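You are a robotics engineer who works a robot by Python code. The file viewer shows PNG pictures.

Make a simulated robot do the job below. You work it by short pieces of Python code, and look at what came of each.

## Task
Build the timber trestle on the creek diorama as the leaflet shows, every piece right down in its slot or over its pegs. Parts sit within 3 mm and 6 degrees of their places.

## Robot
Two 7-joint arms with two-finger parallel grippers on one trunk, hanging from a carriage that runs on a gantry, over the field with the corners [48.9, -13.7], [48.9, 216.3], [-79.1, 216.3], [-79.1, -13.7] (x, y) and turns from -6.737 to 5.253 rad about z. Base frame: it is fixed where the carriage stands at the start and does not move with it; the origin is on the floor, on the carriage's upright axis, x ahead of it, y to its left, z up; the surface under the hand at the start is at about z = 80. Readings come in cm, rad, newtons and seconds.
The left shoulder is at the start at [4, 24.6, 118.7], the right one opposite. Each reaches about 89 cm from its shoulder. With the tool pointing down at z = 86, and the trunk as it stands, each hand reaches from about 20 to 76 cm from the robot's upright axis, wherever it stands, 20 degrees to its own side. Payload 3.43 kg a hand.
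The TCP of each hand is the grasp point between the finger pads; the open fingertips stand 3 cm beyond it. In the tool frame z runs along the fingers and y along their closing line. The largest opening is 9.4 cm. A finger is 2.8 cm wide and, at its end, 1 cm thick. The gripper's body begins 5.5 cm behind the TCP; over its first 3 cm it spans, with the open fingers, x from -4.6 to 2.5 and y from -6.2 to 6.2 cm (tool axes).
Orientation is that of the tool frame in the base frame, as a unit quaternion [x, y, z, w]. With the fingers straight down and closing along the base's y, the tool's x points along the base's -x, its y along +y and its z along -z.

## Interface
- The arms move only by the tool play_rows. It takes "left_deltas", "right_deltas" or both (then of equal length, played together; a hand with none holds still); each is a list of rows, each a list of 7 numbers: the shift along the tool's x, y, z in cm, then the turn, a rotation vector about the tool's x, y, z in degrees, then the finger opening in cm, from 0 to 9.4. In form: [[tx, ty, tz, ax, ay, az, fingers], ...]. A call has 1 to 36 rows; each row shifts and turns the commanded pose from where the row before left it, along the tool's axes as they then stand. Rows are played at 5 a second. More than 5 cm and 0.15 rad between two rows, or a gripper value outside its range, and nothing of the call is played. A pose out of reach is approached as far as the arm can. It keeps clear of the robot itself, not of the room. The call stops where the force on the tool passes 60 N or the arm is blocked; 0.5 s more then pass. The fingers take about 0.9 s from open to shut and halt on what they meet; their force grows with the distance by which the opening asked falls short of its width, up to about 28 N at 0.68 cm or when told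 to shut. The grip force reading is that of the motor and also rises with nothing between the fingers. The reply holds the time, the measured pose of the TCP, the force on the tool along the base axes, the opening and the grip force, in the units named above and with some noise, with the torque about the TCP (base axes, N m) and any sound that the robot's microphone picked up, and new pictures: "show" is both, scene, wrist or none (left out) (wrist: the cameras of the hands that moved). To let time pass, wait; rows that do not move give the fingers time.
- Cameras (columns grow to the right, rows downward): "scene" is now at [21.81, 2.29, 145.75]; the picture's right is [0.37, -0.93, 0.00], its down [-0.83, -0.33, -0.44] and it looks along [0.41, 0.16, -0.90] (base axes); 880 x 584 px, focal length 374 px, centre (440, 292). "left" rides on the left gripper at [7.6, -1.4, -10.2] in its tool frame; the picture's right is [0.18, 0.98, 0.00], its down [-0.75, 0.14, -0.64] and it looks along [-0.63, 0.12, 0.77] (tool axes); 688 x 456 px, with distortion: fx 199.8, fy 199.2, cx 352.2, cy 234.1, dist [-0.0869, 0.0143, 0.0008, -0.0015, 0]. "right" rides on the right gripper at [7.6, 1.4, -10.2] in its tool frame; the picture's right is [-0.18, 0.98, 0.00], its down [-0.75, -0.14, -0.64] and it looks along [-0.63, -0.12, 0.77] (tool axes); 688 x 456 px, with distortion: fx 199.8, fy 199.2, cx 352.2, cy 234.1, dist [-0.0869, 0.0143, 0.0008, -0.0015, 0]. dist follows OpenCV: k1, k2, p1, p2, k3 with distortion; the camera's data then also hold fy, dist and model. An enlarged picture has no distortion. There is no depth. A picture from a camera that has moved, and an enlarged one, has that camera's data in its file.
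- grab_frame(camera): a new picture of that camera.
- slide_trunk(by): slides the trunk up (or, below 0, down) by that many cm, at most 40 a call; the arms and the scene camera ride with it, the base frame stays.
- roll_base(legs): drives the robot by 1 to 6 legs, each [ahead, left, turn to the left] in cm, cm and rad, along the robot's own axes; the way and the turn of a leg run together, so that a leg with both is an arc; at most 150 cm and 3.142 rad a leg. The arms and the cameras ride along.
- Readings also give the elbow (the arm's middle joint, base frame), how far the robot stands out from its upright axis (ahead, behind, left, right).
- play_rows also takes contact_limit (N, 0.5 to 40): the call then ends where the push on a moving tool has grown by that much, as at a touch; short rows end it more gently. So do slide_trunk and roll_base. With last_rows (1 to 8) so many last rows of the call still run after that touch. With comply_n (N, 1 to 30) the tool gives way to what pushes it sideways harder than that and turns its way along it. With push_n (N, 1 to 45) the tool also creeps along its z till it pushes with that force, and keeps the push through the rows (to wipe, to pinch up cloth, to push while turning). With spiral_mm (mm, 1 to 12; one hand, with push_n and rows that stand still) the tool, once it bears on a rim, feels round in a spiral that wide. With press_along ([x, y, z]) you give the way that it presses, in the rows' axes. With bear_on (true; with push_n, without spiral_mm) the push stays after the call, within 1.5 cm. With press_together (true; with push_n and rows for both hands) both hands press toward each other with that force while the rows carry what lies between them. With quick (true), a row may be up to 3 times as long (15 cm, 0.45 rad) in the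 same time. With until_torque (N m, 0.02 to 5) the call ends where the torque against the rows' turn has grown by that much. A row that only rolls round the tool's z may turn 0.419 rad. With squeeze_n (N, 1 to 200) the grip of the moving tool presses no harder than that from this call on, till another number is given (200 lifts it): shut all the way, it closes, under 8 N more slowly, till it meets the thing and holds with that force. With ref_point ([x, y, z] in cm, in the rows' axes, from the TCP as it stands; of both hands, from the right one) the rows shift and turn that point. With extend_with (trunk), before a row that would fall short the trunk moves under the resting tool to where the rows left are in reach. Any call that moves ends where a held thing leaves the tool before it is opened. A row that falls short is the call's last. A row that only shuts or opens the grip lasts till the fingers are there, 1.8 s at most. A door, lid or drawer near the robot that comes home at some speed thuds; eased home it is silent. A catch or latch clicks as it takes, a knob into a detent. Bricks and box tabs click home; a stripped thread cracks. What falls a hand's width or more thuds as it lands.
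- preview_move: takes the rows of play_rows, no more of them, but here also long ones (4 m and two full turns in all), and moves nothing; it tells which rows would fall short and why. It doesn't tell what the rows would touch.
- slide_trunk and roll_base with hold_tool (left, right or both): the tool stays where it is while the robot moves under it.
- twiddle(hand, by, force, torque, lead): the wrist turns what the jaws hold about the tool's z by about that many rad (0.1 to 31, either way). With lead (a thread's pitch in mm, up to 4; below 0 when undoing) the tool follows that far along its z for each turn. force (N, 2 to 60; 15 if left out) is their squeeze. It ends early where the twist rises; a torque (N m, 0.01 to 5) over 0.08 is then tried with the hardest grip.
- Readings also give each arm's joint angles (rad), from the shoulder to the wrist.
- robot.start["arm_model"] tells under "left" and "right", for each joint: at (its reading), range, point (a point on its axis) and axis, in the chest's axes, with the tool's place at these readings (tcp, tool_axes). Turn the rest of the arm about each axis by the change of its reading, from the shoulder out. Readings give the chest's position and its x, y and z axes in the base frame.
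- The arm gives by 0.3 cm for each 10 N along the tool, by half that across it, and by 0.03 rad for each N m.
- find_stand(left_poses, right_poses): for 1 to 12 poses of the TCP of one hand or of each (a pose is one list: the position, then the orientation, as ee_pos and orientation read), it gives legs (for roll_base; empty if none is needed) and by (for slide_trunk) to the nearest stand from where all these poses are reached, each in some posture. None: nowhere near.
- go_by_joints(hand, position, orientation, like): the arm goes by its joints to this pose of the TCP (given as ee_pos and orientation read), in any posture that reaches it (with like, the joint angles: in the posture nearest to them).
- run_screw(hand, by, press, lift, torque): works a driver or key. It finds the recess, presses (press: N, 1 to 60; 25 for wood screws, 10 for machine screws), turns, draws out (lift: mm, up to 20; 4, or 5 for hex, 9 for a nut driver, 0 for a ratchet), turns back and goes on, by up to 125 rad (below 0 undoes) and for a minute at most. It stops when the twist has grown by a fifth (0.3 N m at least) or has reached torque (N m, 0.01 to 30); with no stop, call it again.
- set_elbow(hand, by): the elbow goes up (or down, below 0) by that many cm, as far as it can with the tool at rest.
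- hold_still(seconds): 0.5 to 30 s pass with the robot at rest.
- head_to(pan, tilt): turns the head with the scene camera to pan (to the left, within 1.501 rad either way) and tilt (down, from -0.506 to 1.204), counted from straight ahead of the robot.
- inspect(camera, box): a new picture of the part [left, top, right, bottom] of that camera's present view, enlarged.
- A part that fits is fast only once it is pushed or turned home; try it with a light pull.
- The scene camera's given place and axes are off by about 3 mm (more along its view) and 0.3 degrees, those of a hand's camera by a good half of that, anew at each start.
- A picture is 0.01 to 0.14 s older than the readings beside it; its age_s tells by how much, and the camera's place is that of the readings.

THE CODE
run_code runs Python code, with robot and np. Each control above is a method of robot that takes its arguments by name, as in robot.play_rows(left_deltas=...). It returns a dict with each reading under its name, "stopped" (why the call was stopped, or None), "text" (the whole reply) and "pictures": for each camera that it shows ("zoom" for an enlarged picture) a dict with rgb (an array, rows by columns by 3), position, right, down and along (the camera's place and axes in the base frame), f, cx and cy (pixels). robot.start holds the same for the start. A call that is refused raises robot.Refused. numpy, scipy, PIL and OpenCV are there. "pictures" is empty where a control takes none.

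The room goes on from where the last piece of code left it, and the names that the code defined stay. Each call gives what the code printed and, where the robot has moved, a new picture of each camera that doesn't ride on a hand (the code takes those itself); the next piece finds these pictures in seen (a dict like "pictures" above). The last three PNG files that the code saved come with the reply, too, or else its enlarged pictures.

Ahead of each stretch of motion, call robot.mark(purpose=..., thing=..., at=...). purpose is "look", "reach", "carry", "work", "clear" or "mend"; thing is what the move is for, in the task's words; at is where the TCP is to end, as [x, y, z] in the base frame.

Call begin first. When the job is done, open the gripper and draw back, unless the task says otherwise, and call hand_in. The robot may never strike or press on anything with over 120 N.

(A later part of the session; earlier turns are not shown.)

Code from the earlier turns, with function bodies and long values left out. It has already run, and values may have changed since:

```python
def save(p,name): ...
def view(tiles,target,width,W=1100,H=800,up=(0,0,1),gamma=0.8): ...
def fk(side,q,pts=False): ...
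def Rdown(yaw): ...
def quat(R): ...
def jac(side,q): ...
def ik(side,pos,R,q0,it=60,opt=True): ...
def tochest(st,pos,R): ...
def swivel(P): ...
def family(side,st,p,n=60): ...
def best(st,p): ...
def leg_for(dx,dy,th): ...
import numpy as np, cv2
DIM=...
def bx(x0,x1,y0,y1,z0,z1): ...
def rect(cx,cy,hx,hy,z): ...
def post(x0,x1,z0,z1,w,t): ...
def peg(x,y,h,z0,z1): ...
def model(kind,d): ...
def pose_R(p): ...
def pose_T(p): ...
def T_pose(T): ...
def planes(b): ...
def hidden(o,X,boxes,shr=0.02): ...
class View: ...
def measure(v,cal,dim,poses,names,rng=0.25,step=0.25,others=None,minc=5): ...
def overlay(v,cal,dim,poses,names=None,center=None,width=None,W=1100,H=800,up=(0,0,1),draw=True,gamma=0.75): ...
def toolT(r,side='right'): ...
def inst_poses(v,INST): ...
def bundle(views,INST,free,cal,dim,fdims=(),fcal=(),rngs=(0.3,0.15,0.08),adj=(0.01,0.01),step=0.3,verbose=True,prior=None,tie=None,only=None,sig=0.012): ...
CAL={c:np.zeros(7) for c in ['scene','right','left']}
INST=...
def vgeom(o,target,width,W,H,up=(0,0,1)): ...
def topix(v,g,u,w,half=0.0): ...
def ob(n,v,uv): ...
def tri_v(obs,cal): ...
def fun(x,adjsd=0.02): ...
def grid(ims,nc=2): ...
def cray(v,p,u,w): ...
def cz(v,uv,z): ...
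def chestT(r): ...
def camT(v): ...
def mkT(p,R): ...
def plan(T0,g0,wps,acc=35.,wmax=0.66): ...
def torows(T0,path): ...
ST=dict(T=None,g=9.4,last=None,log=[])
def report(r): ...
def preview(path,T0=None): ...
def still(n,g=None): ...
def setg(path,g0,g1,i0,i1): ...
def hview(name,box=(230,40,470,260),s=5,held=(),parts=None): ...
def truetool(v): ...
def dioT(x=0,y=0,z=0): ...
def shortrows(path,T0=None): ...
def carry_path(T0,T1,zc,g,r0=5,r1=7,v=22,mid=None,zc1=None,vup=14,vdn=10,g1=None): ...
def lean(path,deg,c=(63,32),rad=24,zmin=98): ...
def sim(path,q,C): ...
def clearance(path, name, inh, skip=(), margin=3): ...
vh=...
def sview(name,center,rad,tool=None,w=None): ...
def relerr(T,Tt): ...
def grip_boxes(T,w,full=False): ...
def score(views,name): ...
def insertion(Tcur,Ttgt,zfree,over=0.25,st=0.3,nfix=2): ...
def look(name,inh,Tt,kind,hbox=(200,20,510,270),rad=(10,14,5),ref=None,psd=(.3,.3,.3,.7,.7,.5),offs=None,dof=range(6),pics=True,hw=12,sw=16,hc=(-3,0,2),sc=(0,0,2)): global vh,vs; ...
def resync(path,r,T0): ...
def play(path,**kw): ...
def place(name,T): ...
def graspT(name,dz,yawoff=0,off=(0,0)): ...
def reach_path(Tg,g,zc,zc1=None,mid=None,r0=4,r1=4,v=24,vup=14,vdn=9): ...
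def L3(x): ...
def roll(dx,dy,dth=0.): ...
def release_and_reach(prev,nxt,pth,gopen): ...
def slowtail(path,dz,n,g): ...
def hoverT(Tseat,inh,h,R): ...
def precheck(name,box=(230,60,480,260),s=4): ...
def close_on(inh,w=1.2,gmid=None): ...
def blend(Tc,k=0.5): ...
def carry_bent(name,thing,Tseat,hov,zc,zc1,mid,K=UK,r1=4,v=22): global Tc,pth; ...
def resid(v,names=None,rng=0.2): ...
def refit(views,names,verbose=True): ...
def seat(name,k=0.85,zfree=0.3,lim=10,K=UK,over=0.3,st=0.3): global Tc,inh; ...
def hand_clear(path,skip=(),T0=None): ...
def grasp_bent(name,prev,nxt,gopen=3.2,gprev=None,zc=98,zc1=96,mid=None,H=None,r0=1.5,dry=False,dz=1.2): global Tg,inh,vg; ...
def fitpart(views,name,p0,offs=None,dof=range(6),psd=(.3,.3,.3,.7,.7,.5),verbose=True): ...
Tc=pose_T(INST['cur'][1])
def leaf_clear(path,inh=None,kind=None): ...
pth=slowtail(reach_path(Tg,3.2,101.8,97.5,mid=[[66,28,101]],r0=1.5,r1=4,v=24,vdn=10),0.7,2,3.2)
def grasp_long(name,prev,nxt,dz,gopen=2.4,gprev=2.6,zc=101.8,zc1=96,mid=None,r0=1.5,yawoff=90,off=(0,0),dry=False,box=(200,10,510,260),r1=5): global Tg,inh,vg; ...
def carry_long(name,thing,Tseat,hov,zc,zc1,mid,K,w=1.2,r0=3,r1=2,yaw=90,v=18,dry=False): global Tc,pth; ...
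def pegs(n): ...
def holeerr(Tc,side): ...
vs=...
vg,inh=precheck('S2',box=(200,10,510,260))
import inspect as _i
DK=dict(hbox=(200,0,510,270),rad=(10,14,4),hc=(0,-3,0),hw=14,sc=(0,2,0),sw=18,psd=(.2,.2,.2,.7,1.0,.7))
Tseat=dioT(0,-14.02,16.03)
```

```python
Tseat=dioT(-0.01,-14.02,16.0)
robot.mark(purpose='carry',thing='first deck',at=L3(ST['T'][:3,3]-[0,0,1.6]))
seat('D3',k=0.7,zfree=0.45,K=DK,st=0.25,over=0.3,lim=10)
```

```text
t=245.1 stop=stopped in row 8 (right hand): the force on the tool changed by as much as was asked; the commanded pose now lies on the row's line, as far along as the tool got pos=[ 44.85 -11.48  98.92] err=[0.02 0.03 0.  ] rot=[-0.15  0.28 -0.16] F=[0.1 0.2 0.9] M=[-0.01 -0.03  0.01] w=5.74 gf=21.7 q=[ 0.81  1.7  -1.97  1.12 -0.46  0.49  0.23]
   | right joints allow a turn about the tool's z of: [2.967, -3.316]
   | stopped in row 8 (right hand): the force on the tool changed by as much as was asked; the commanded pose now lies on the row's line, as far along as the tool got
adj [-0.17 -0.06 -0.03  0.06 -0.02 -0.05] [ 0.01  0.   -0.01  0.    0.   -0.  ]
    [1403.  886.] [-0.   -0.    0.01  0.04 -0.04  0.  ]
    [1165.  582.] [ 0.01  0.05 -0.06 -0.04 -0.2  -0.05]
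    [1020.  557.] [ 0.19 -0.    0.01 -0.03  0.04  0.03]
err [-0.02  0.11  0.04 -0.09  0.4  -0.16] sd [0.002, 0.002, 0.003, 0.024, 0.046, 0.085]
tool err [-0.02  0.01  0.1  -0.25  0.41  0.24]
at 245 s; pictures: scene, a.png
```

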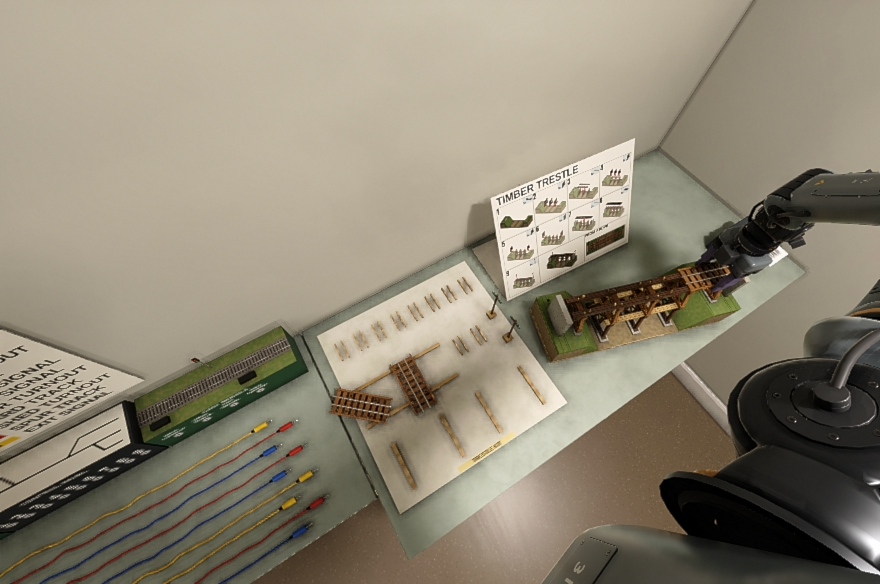

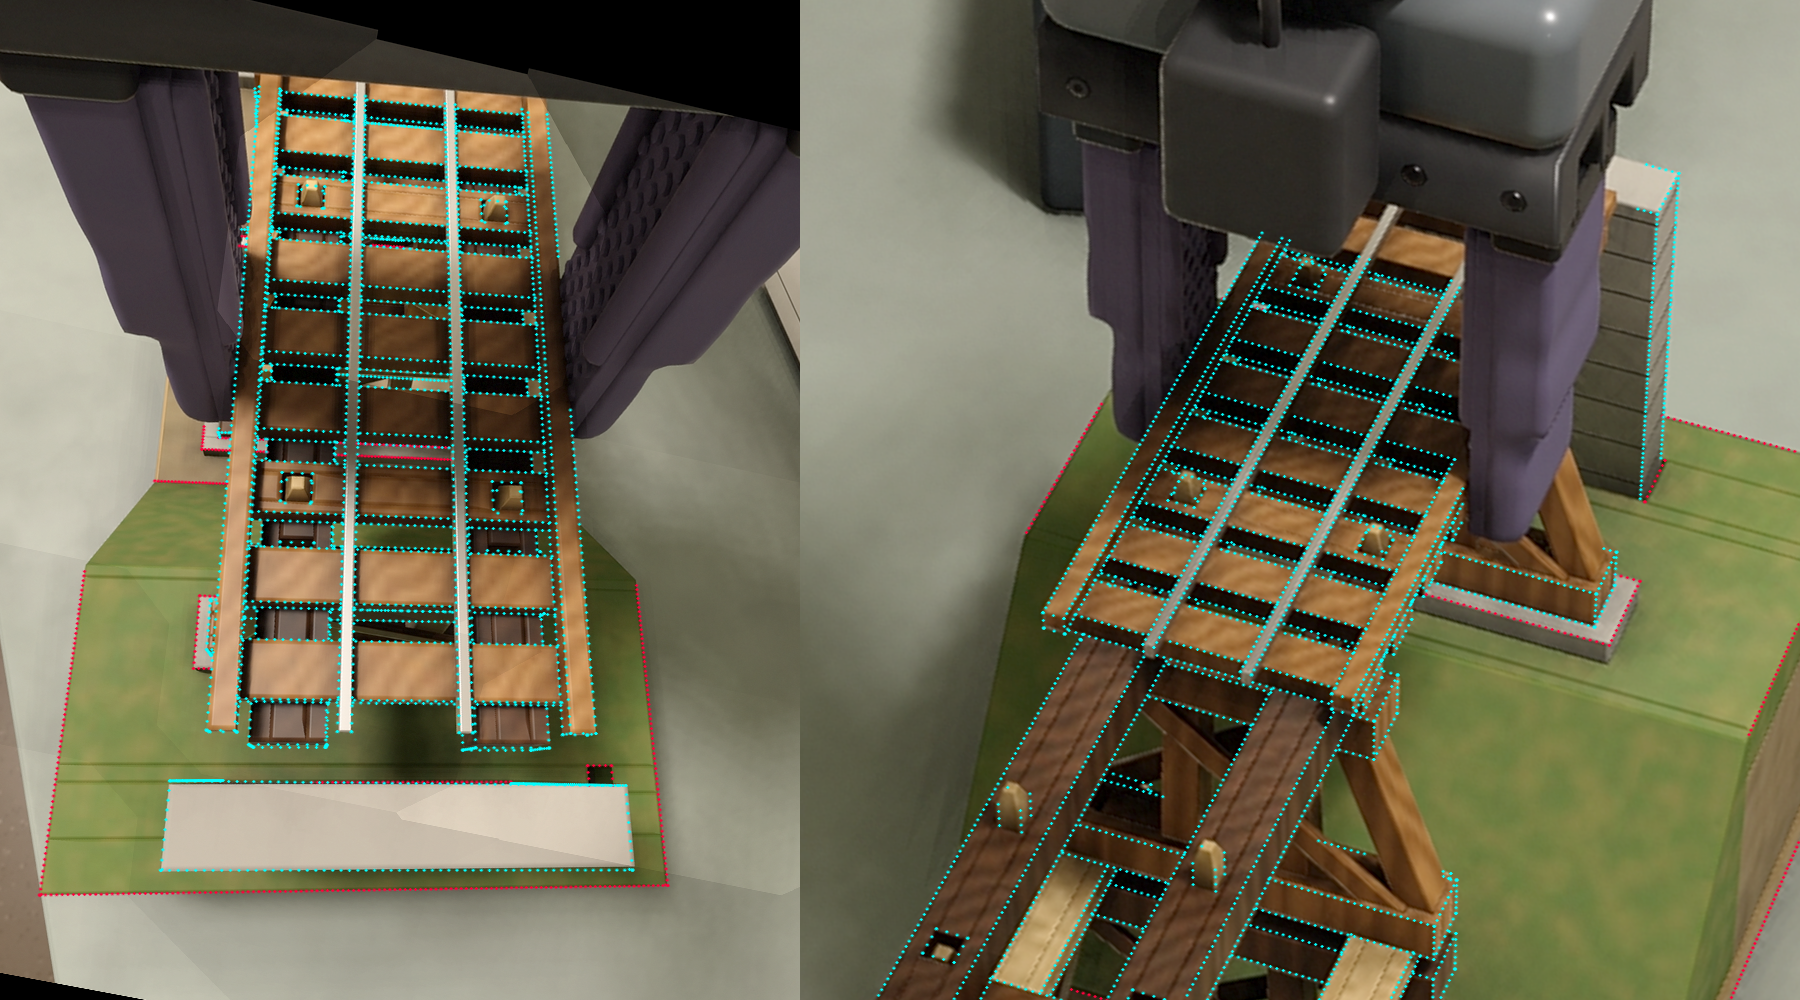

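```python
place('D3',Tc@mkT([0,0,-0.03],np.eye(3)))
grasp_long('D2','first deck','second deck',2.75,gopen=7.2,gprev=7.2,zc=102.8,zc1=95.5,mid=[[54,28,102]],dry=True)
Tg_=graspT('D2',3.55,yawoff=90); print(T_pose(Tg_))
p_=slowtail(reach_path(Tg_,7.2,102.8,95.5,mid=[[54,28,102]],r0=1.5,r1=5,v=24,vdn=10),0.8,3,7.2)
for T,g in p_: print(np.round(T[:3,3],1), round(np.degrees(np.arctan2(-T[1,0],-T[0,0])),1))
```

```text
28 every row is in reach
0.7D3 0.7D3 1.7D3 2.5D3 2.5D3 2.3S1 2.2S1 2.0S1 1.9S1 1.9S1 1.6S1 2.3W2 2.1W2 4.5P1 4.3P1 6.0P1 9.6P1 10.9D2 9.6D2 8.0D2 6.1D2 4.2D2 2.2D2 0.8D2 0.7D2 0.7D2 0.7D2 0.7D2
[ 62.06  59.05  85.28 178.24 180.     0.  ]
[ 44.8 -11.5  99.6] 72.6
[ 44.8 -11.5 101.5] 72.6
[ 45.  -10.7 102.7] 72.1
[ 45.5  -8.5 102.7] 69.7
[ 46.4  -4.9 102.7] 65.9
[ 47.4  -0.4 102.6] 61.1
[ 48.5   4.3 102.5] 56.2
[ 49.6   8.9 102.4] 51.4
[ 50.6  13.5 102.3] 46.5
[ 51.7  18.1 102.2] 41.6
[ 52.8  22.7 102. ] 36.7
[ 53.9  27.3 101.6] 31.8
[ 55.   31.9 101. ] 27.0
[ 56.2  36.4 100.2] 22.1
[57.3 40.9 99.3] 17.2
[58.5 45.4 98.4] 12.3
[59.7 49.9 97.4] 7.5
[60.8 54.2 96.5] 2.8
[61.6 57.1 95.3] -0.6
[61.9 58.4 93.6] -1.8
[62.  59.  91.7] -1.8
[62.1 59.1 89.8] -1.8
[62.1 59.1 87.8] -1.8
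[62.1 59.1 86. ] -1.8
[62.1 59.1 85.3] -1.8
[62.1 59.1 85. ] -1.8
[62.1 59.1 84.7] -1.8
[62.1 59.1 84.5] -1.8
at 245 s; pictures: scene
```

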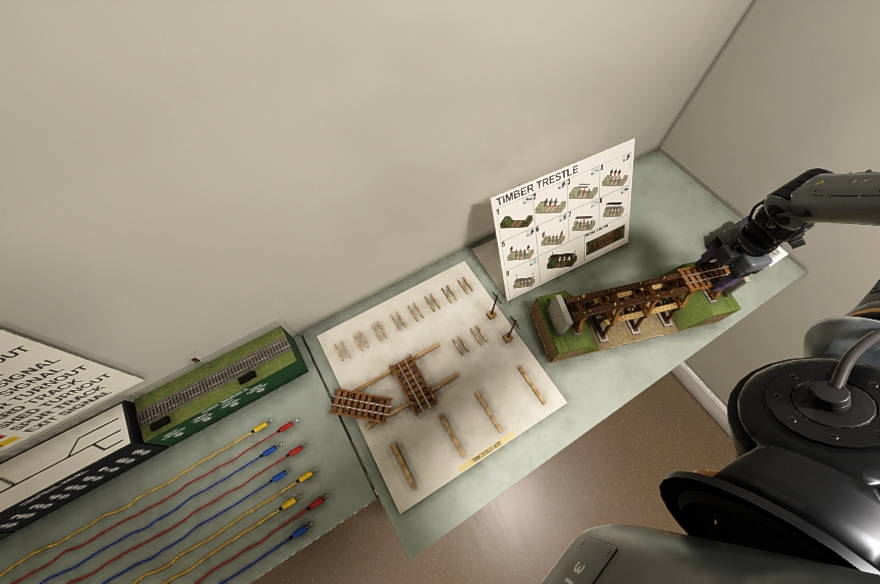

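```python
ok=grasp_long('D2','first deck','second deck',2.75,gopen=7.2,gprev=7.2,zc=103.2,zc1=95.5,mid=[[54,28,102.6]])
print(ok)
Tseat=dioT(-0.01,0.06,16.0)
carry_long('D2','second deck',Tseat,1.5,zc=95.5,zc1=103,mid=[[56,30,102.8]],K=DK,w=5.8,dry=True)
```

```text
28 every row is in reach
0.7D3 0.7D3 1.9D3 2.8D3 2.9D3 2.8S1 2.7S1 2.5S1 2.4S1 2.4S1 2.2S1 2.7S2 2.6W2 4.7W2 4.7P1 6.0P1 9.5P1 11.0D2 9.7D2 8.0D2 6.2D2 4.2D2 2.3D2 0.8D2 0.7D2 0.7D2 0.7D2 0.7D2
t=245.8 stop=None pos=[ 44.85 -11.48  98.92] err=[0.02 0.03 0.  ] rot=[-0.15  0.28 -0.16] F=[-0.2  0.6  1. ] M=[ 0.    0.03 -0.02] w=7.17 gf=0.1 q=[ 0.81  1.7  -1.97  1.12 -0.46  0.49  0.23]
   | right_mean force: [0.0, 0.11, 0.02]
   | right joints allow a turn about the tool's z of: [2.967, -3.316]
t=251.7 stop=None pos=[62.21 59.2  84.14] err=[ 0.15  0.15 -0.34] rot=[-0.23  0.23  0.04] F=[-0.6  0.2  0.3] M=[ 0.03  0.05 -0.01] w=7.17 gf=0.1 q=[ 0.9   0.45 -1.68  1.32 -1.01 -0.47  2.57]
   | right joints allow a turn about the tool's z of: [3.316, -6.109]
adj [-0.05  0.07  0.1   0.02 -0.04  0.  ] in tool [0.02 0.03 2.44] tool err (world) [ 0.04 -0.03 -0.31] rot [0.2  0.5  0.05]
True
2.8D1 2.9D1 3.8D1 5.9D1 8.2D1 10.6D1 12.7D1 14.0P1 10.9P1 8.4P1 6.7P1 6.2P1 3.8W2 3.3W2 2.9S2 2.9S2 3.1S2 3.1S1 3.1S1 3.1S1 3.2S1 3.1S1 1.8D3 1.2D3 1.0D3 0.8D3 0.7D3 0.5S1
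28 [] every row is in reach
at 252 s; pictures: scene, b.png
```

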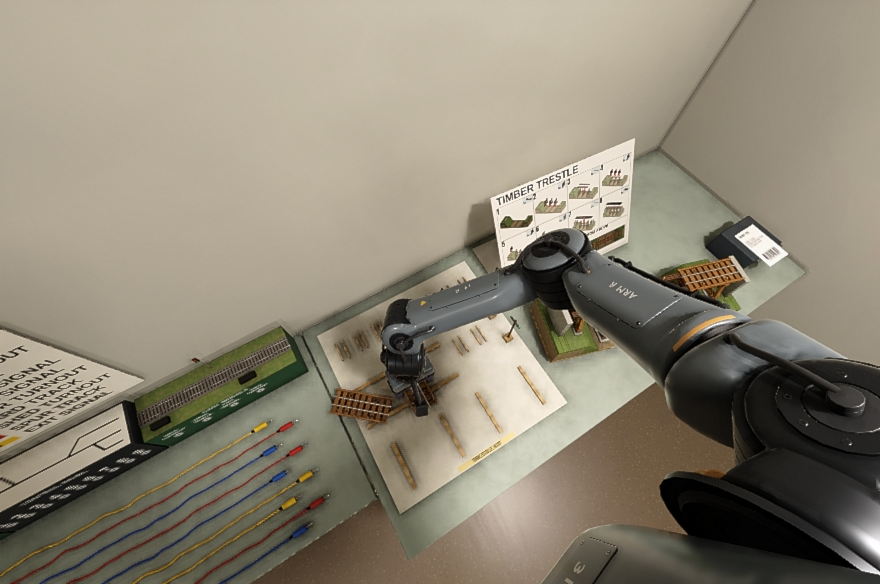

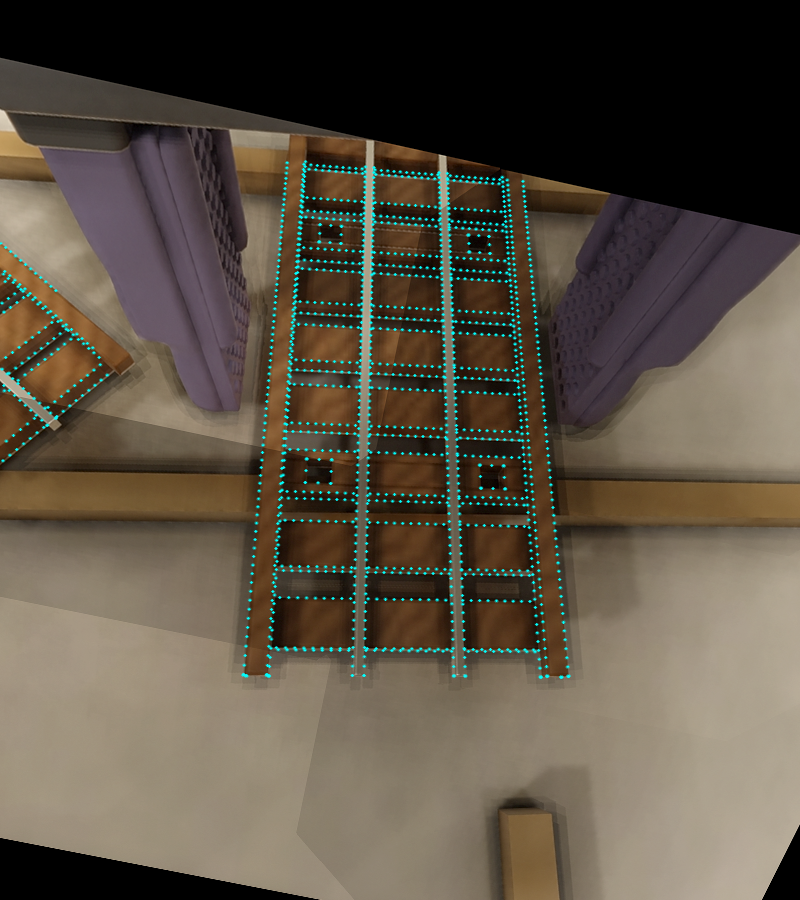

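```python
Tseat=dioT(-0.01,0.09,16.0)
carry_long('D2','second deck',Tseat,1.5,zc=95.5,zc1=103,mid=[[56,30,102.8]],K=DK,w=5.8)
refit([vh,vs],['D3','S1','S2'])
```

```text
2.8D1 2.9D1 3.8D1 5.9D1 8.2D1 10.6D1 12.7D1 14.0P1 10.9P1 8.4P1 6.7P1 6.2P1 3.8W2 3.3W2 2.9S2 2.9S2 3.1S2 3.1S1 3.1S1 3.1S1 3.2S1 3.1S1 1.9D3 1.2D3 1.0D3 0.8D3 0.7D3 0.5S1
28 [] every row is in reach
t=252.8 stop=None pos=[62.2  59.2  84.12] err=[ 0.14  0.15 -0.36] rot=[-0.23  0.23  0.04] F=[ 0.  -0.2 -1.1] M=[-0.01 -0.01  0.03] w=5.74 gf=22.8 q=[ 0.9   0.45 -1.68  1.32 -1.01 -0.47  2.57]
   | right_mean force: [0.14, -0.07, 0.22]
   | right joints allow a turn about the tool's z of: [3.316, -6.109]
t=258.7 stop=None pos=[ 49.08   1.77 100.  ] err=[ 0.01 -0.18 -0.26] rot=[-0.3   0.21 -0.19] F=[-0.1 -0.2 -0.3] M=[-0.02 -0.05  0.02] w=5.74 gf=22.4 q=[ 0.9   1.82 -1.79  1.61 -0.7   0.12  0.34]
   | right joints allow a turn about the tool's z of: [2.793, -3.491]
adj [ 0.05 -0.16 -0.01  0.08  0.01 -0.01] [-0.   -0.01 -0.01  0.01  0.    0.  ]
    [1405.  787.] [-0.03  0.    0.01 -0.04  0.21  0.04]
    [1412.  763.] [-0.03  0.01  0.01 -0.07  0.17  0.02]
    [1403.  787.] [-0.03  0.    0.01 -0.04  0.21  0.04]
err [-0.01 -0.14  1.3   0.27  0.54 -0.07] sd [0.002, 0.002, 0.004, 0.024, 0.053, 0.092]
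tool err [ 0.14 -0.03  0.21 -0.17  0.18  0.16]
D3 [ -0.03 -13.91  16.01  -0.12   0.25  -0.19]
S1 [ 1.78  0.03 14.87  0.08  0.15  0.01]
S2 [-1.8   0.04 14.83  0.1   0.1   0.  ]
at 259 s; pictures: scene, a.png
```

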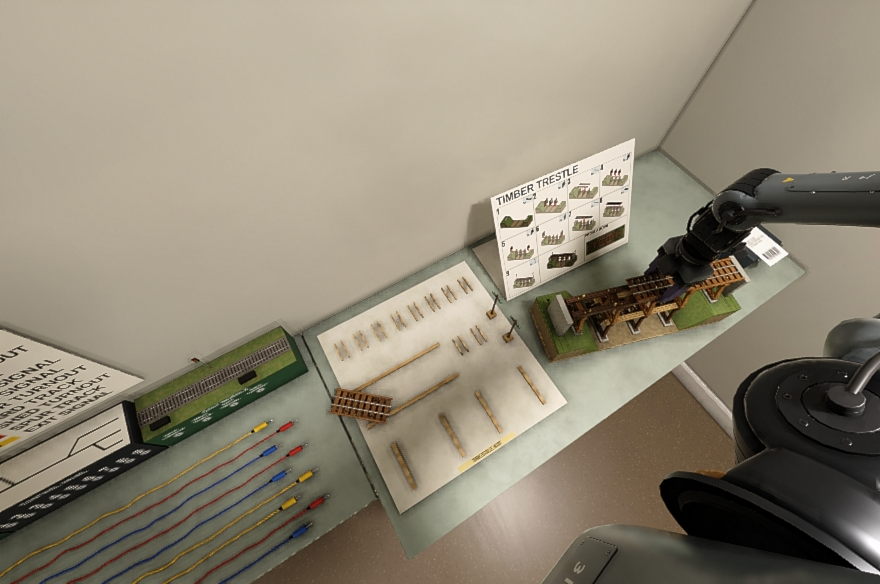

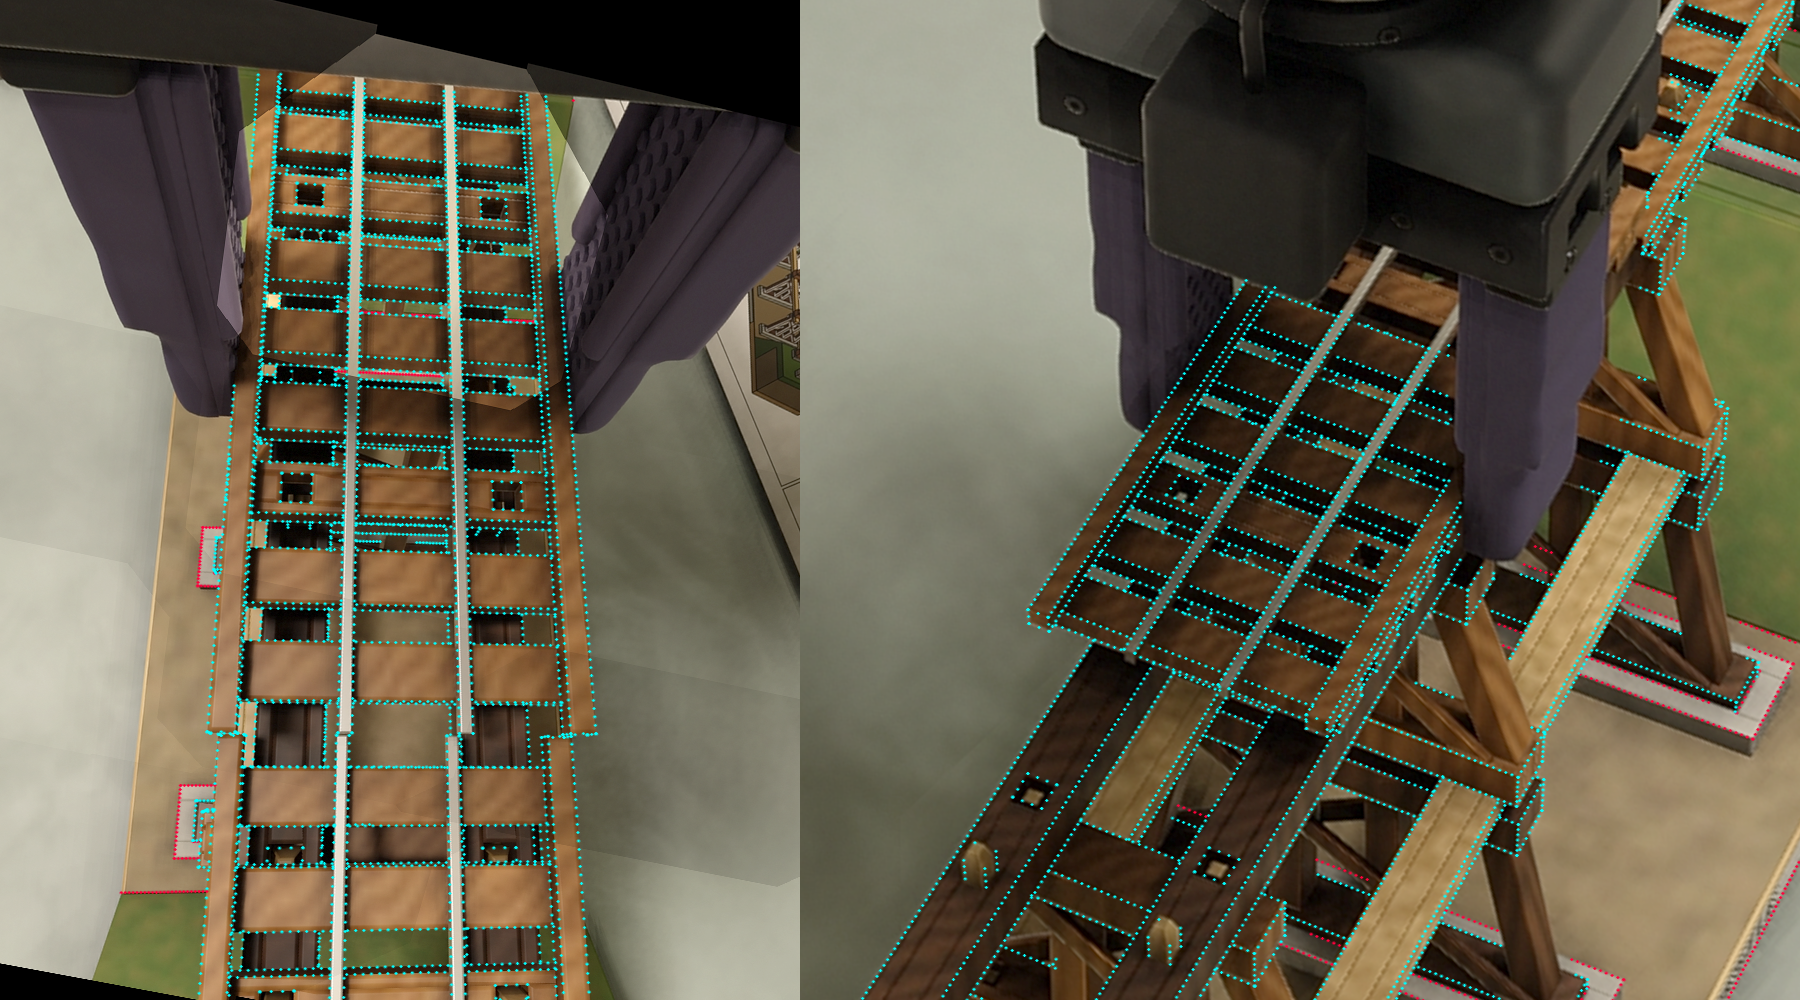

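```python
robot.mark(purpose='carry',thing='second deck',at=L3(ST['T'][:3,3]-[0,0,1.5]))
seat('D2',k=0.45,zfree=0.25,K=DK,st=0.25,over=0.3,lim=10)
```

```text
t=261.1 stop=stopped in row 8 (right hand): the force on the tool changed by as much as was asked; the commanded pose now lies on the row's line, as far along as the tool got pos=[49.25  1.99 98.73] err=[ 0.16 -0.04  0.  ] rot=[ 0.14  0.21 -0.1 ] F=[-0.4  0.2  0.1] M=[-0.06  0.03  0.  ] w=5.74 gf=21.9 q=[ 0.89  1.79 -1.81  1.59 -0.65  0.11  0.36]
   | right joints allow a turn about the tool's z of: [2.793, -3.491]
   | stopped in row 8 (right hand): the force on the tool changed by as much as was asked; the commanded pose now lies on the row's line, as far along as the tool got
adj [ 0.11 -0.02 -0.05  0.15  0.27  0.11] [ 0.02  0.07 -0.01 -0.02  0.   -0.  ]
    [1320.  637.] [ 0.01  0.   -0.    0.01  0.04 -0.08]
    [1304.  643.] [ 0.01  0.01 -0.    0.05  0.12 -0.08]
    [968. 774.] [ 0.04  0.   -0.   -0.06  0.03  0.12]
err [ 0.08  0.01  0.01  0.12 -0.13 -0.16] sd [0.002, 0.002, 0.004, 0.025, 0.059, 0.1]
tool err [ 0.06 -0.08 -0.03  0.09 -0.03  0.16]
at 261 s; pictures: scene, a.png
```

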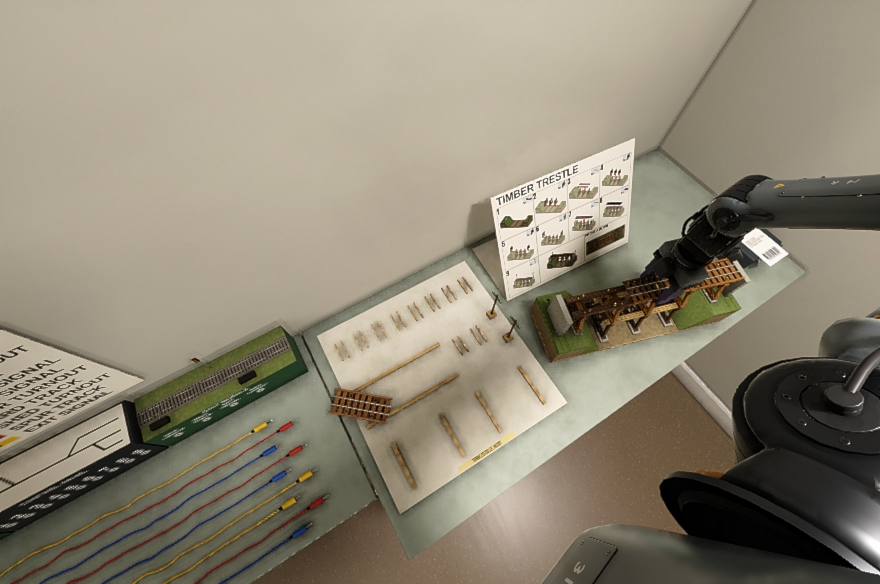

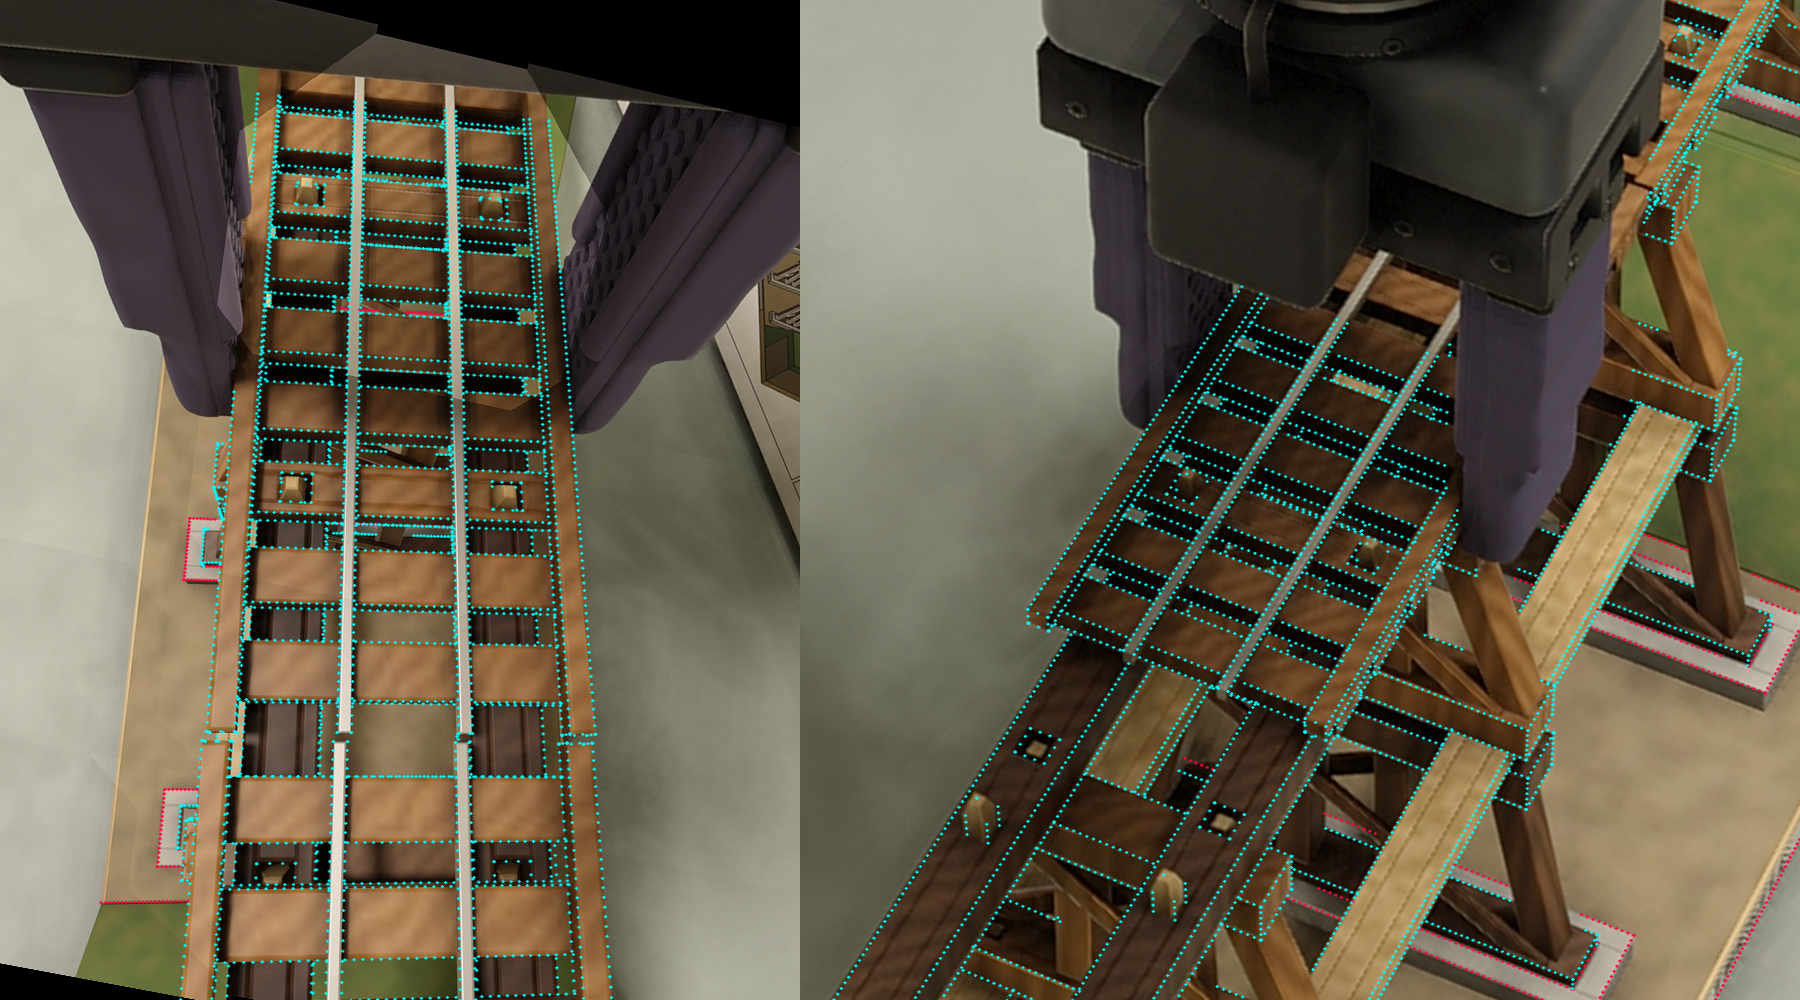

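```python
place('D2',Tc)
v=sview('d1',np.array(INST['D1'][1][:3]),(10,10,3))
p=overlay(v,CAL,DIM,inst_poses(v,INST),center=np.array(INST['D1'][1][:3]),width=24,W=1000,H=1000)
Tg_=graspT('D1',3.1,yawoff=90); print(T_pose(Tg_), np.degrees(np.arctan2(-Tg_[1,0],-Tg_[0,0])))
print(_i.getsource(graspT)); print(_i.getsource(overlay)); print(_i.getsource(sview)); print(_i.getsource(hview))
save(p,'a.png')
```

```text
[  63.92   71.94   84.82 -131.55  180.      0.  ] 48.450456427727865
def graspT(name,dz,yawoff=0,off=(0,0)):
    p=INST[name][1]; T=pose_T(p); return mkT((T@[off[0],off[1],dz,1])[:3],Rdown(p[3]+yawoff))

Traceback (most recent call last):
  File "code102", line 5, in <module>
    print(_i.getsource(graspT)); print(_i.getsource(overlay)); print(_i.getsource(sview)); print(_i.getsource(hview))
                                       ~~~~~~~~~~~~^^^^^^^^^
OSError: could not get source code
at 261 s; pictures: 961_zoom.png, 962_zoom.png
```

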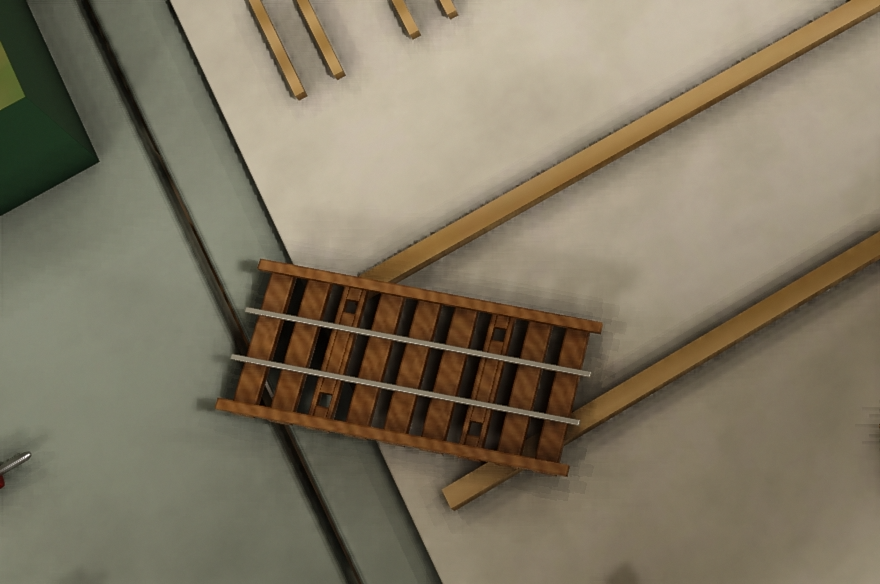

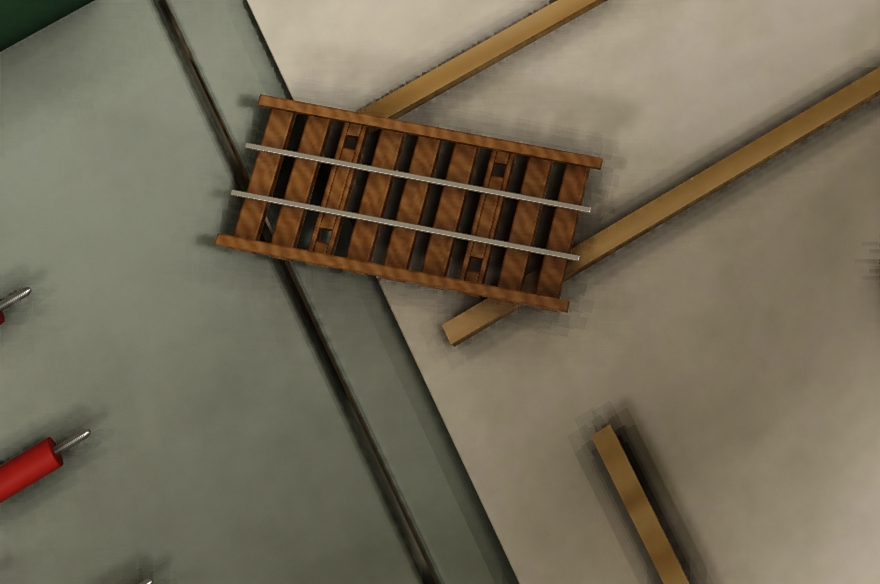

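```python
fitv=v
pr_={'D1':(INST['D1'][1].copy(),(.2,.2,.05,1,1,1))}
print(INST['D1'][1])
ok=grasp_long('D1','second deck','third deck',3.4,gopen=7.2,gprev=7.2,zc=103.2,zc1=95.0,mid=[[55.5,30,102.2]],dry=True)
print([ (k,v_) for k,v_ in CAL.items()] if isinstance(CAL,dict) else CAL)
```

```text
[ 63.93  71.93  81.72 -41.55   0.02  -0.3 ]
28 every row is in reach
0.7D2 0.7D2 1.7D2 2.8D2 2.8D2 2.6S1 2.4S1 2.1S1 2.4S1 2.8W2 5.1W2 5.2P1 5.9P1 8.8P1 12.8P1 13.4D1 11.4D1 10.6D1 9.7D1 8.2D1 6.6D1 4.7D1 2.8D1 1.1D1 0.7D1 0.7D1 0.7D1 0.7D1
[('scene', array([ 0.11, -0.15,  0.31, -0.07, -0.3 , -0.02,  0.  ])), ('right', array([-0.14,  0.07, -0.13, -0.09, -0.16,  0.05,  0.  ])), ('left', array([-0.11, -0.23, -0.11,  0.13, -0.01, -0.09,  0.  ]))]
at 261 s; pictures: scene
```

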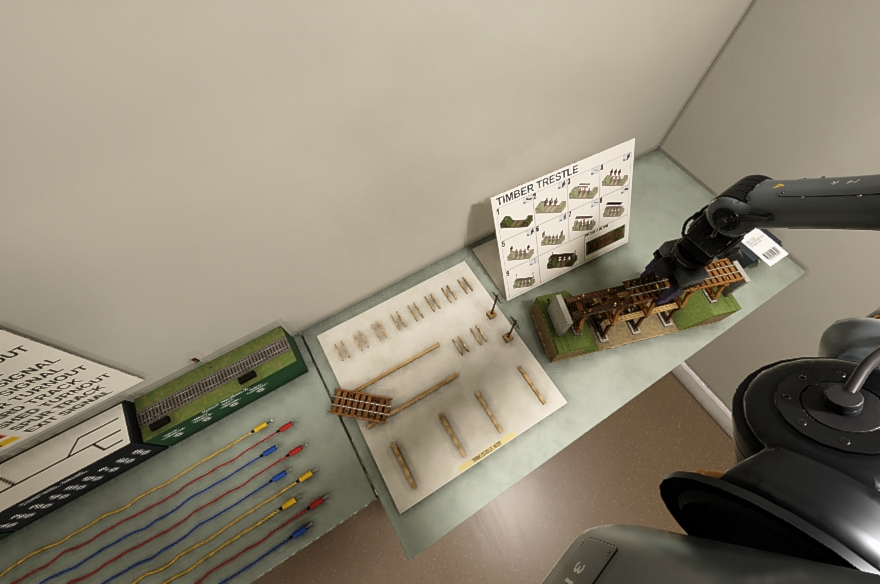

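```python
ok=grasp_long('D1','second deck','third deck',3.4,gopen=7.2,gprev=7.2,zc=103.2,zc1=95.0,mid=[[55.5,30,102.2]])
print(ok)
```

```text
28 every row is in reach
0.7D2 0.7D2 1.7D2 2.8D2 2.8D2 2.6S1 2.4S1 2.1S1 2.4S1 2.8W2 5.1W2 5.2P1 5.9P1 8.8P1 12.8P1 13.4D1 11.4D1 10.6D1 9.7D1 8.2D1 6.6D1 4.7D1 2.8D1 1.1D1 0.7D1 0.7D1 0.7D1 0.7D1
t=261.7 stop=None pos=[49.3   2.02 98.72] err=[ 0.21 -0.01 -0.01] rot=[ 0.14  0.21 -0.1 ] F=[-0.1  0.4 -0.5] M=[-0.01  0.   -0.03] w=7.15 gf=0.1 q=[ 0.89  1.79 -1.81  1.59 -0.66  0.11  0.36]
   | right_mean force: [-0.04, 0.17, 0.31]
   | right joints allow a turn about the tool's z of: [2.793, -3.491]
t=267.8 stop=None pos=[64.01 71.98 84.87] err=[ 0.1   0.04 -0.25] rot=[0.   0.   0.22] F=[0.6 0.7 0.2] M=[ 0.03 -0.01 -0.02] w=7.15 gf=0.1 q=[ 0.99  0.06 -1.77  0.94 -1.03 -0.33  1.78]
   | right joints allow a turn about the tool's z of: [3.316, -5.236]
adj [ 0.07 -0.17 -0.05  0.17  0.07  0.22] in tool [0.05 0.08 3.2 ] tool err (world) [ 0.1  -0.02 -0.2 ] rot [ 0.26  0.03 -0.16]
True
at 268 s; pictures: scene, b.png
```

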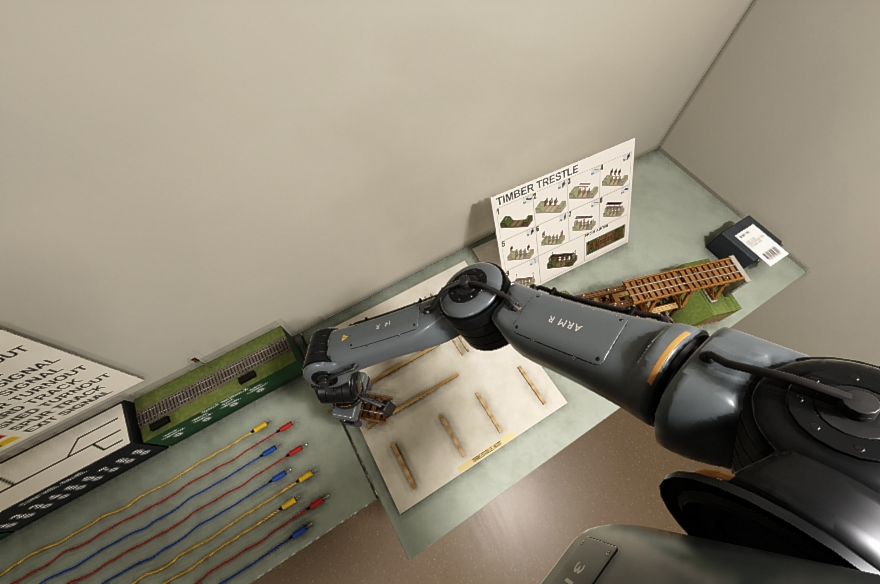

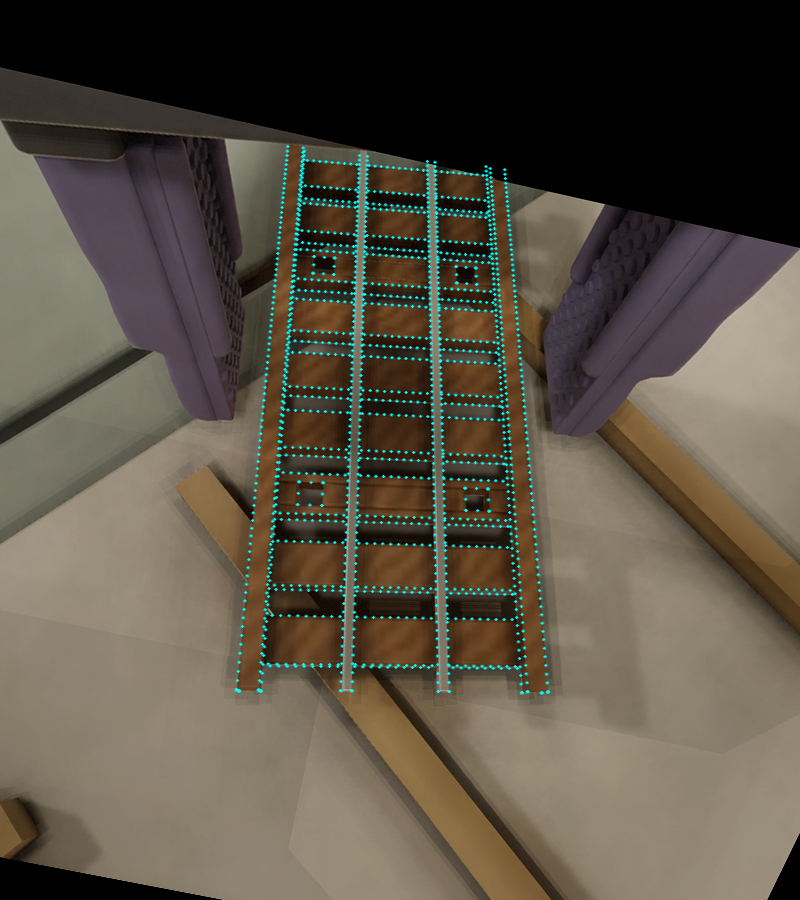

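```python
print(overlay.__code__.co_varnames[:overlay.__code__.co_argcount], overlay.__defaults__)
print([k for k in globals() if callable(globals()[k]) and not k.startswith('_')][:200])
print(vg.__dict__.keys())
```

```text
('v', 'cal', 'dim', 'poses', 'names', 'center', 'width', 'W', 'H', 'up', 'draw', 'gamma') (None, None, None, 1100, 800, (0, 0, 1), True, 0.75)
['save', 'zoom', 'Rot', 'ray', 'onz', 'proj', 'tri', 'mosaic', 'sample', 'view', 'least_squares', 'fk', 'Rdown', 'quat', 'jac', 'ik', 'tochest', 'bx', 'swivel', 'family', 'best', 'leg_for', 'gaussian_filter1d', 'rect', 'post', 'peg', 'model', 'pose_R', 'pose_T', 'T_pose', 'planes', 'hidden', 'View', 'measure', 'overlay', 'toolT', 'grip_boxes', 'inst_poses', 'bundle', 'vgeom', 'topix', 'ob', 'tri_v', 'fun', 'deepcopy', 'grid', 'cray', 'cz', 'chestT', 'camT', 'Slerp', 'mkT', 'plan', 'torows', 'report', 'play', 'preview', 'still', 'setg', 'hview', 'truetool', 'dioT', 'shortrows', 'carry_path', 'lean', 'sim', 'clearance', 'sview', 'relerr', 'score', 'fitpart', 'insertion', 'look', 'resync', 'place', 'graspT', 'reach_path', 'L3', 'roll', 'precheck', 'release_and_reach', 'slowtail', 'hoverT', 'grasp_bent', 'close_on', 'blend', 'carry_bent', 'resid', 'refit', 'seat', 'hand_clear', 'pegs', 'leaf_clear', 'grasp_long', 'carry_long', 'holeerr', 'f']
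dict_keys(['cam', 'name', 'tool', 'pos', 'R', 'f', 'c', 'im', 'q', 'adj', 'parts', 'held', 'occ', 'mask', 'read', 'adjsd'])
at 268 s; pictures: none, as the robot has not moved
```

```python
import cv2
Tv=truetool(vg)
def drawlines(p,segs,col=(255,255,0)):
    im=np.ascontiguousarray(p['rgb']).copy()
    for a,b in segs:
        q=[]
        for X in (a,b):
            d=np.array(X)-p['position']; z=d@p['along']; q.append((int(round((p['cx']+p['f']*(d@p['right'])/z)*8)),int(round((p['cy']+p['f']*(d@p['down'])/z)*8))))
        cv2.line(im,q[0],q[1],col,1,cv2.LINE_AA,3)
    o=dict(p); o['rgb']=im; return o
p=overlay(vg,CAL,DIM,inst_poses(vg,INST),center=(Tv@[0,0,2.5,1])[:3],width=11,W=1400,H=800,up=-Tv[:3,0],draw=False,gamma=0.6)
print(p.keys())
segs=[]
for s in (-1,1):
    for z in (3.0,2.36):
        segs.append(((Tv@[-1.4,s*3.575,z,1])[:3],(Tv@[1.4,s*3.575,z,1])[:3]))
    segs.append(((Tv@[1.4,s*3.575,0,1])[:3],(Tv@[1.4,s*3.575,3,1])[:3]))
save(drawlines(p,segs),'a.png')
```

```text
dict_keys(['rgb', 'position', 'right', 'down', 'along', 'f', 'cx', 'cy'])
at 268 s; pictures: a.png
```

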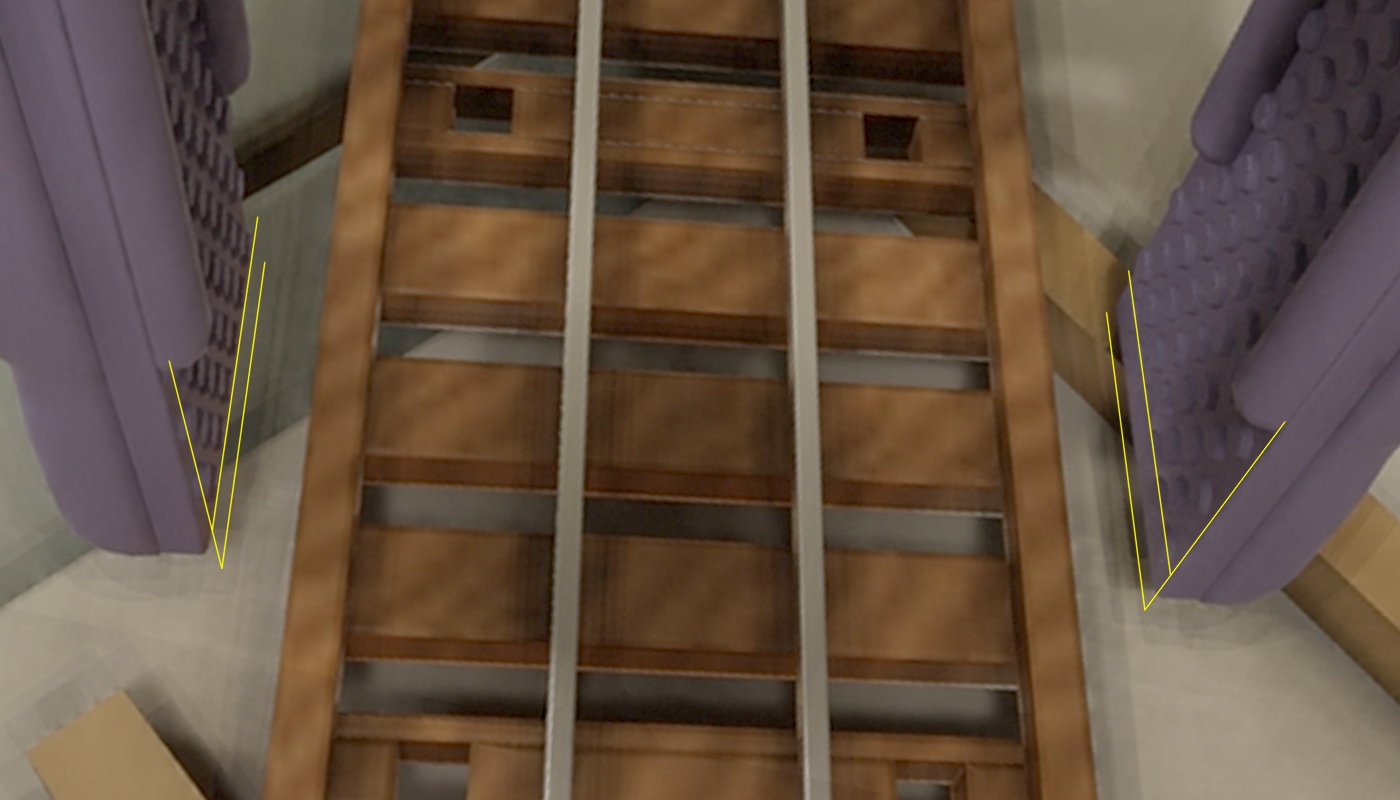

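```python
Tseat=dioT(0.0,14.11,16.0)
carry_long('D1','third deck',Tseat,1.5,zc=95.0,zc1=103.4,mid=[[57,33,103]],K=DK,w=5.8,dry=True)
for T,g in pth: print(np.round(T[:3,3],1), round(np.degrees(np.arctan2(-T[1,0],-T[0,0])),1))
print(leaf_clear(pth,inh,'D'))
```

```text
32.1P1 32.1P1 32.1P1 32.0P1 30.8P1 28.0P1 24.5P1 21.1P1 17.7P1 14.4P1 11.3P1 8.6P1 6.5P1 5.9P1 5.9P1 4.2W2 3.3W2 3.1S1 2.7S1 2.7S1 2.8S1 1.9D2 1.2D2 1.1D2 0.9D2 0.7S1 0.5S1
27 [] every row is in reach
[63.9 71.9 85.8] 48.5
[63.9 71.9 87.8] 48.5
[63.9 71.9 90.4] 48.5
[63.9 71.9 93. ] 48.5
[63.7 70.7 94.9] 48.8
[63.2 67.9 95.8] 50.0
[62.6 64.5 96.5] 51.5
[62.  61.  97.2] 53.0
[61.4 57.6 97.9] 54.5
[60.8 54.2 98.7] 55.9
[60.1 50.7 99.4] 57.4
[ 59.5  47.3 100.1] 58.9
[ 58.9  43.9 100.8] 60.4
[ 58.3  40.4 101.5] 61.9
[ 57.7  37.  102. ] 63.4
[ 57.   33.5 102.5] 64.9
[ 56.4  30.1 102.9] 66.4
[ 55.7  26.6 103.1] 67.8
[ 54.9  23.1 103.2] 69.3
[ 54.2  19.6 103.3] 70.8
[ 53.6  16.8 103.3] 72.0
[ 53.3  15.5 102.6] 72.5
[ 53.3  15.3 101.9] 72.5
[ 53.3  15.3 101.7] 72.5
[ 53.3  15.3 101.5] 72.5
[ 53.3  15.3 101.2] 72.5
[ 53.3  15.3 101. ] 72.5
[39.8 39.9 40.3 40.6 39.8 37.4 34.5 31.7 29.  26.5 24.3 22.4 20.9 20.  19.2 18.6 18.1 17.7 17.6 18.1 18.6 18.4 18.1 18.  17.9 17.8 17.6]
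at 268 s; pictures: scene
```

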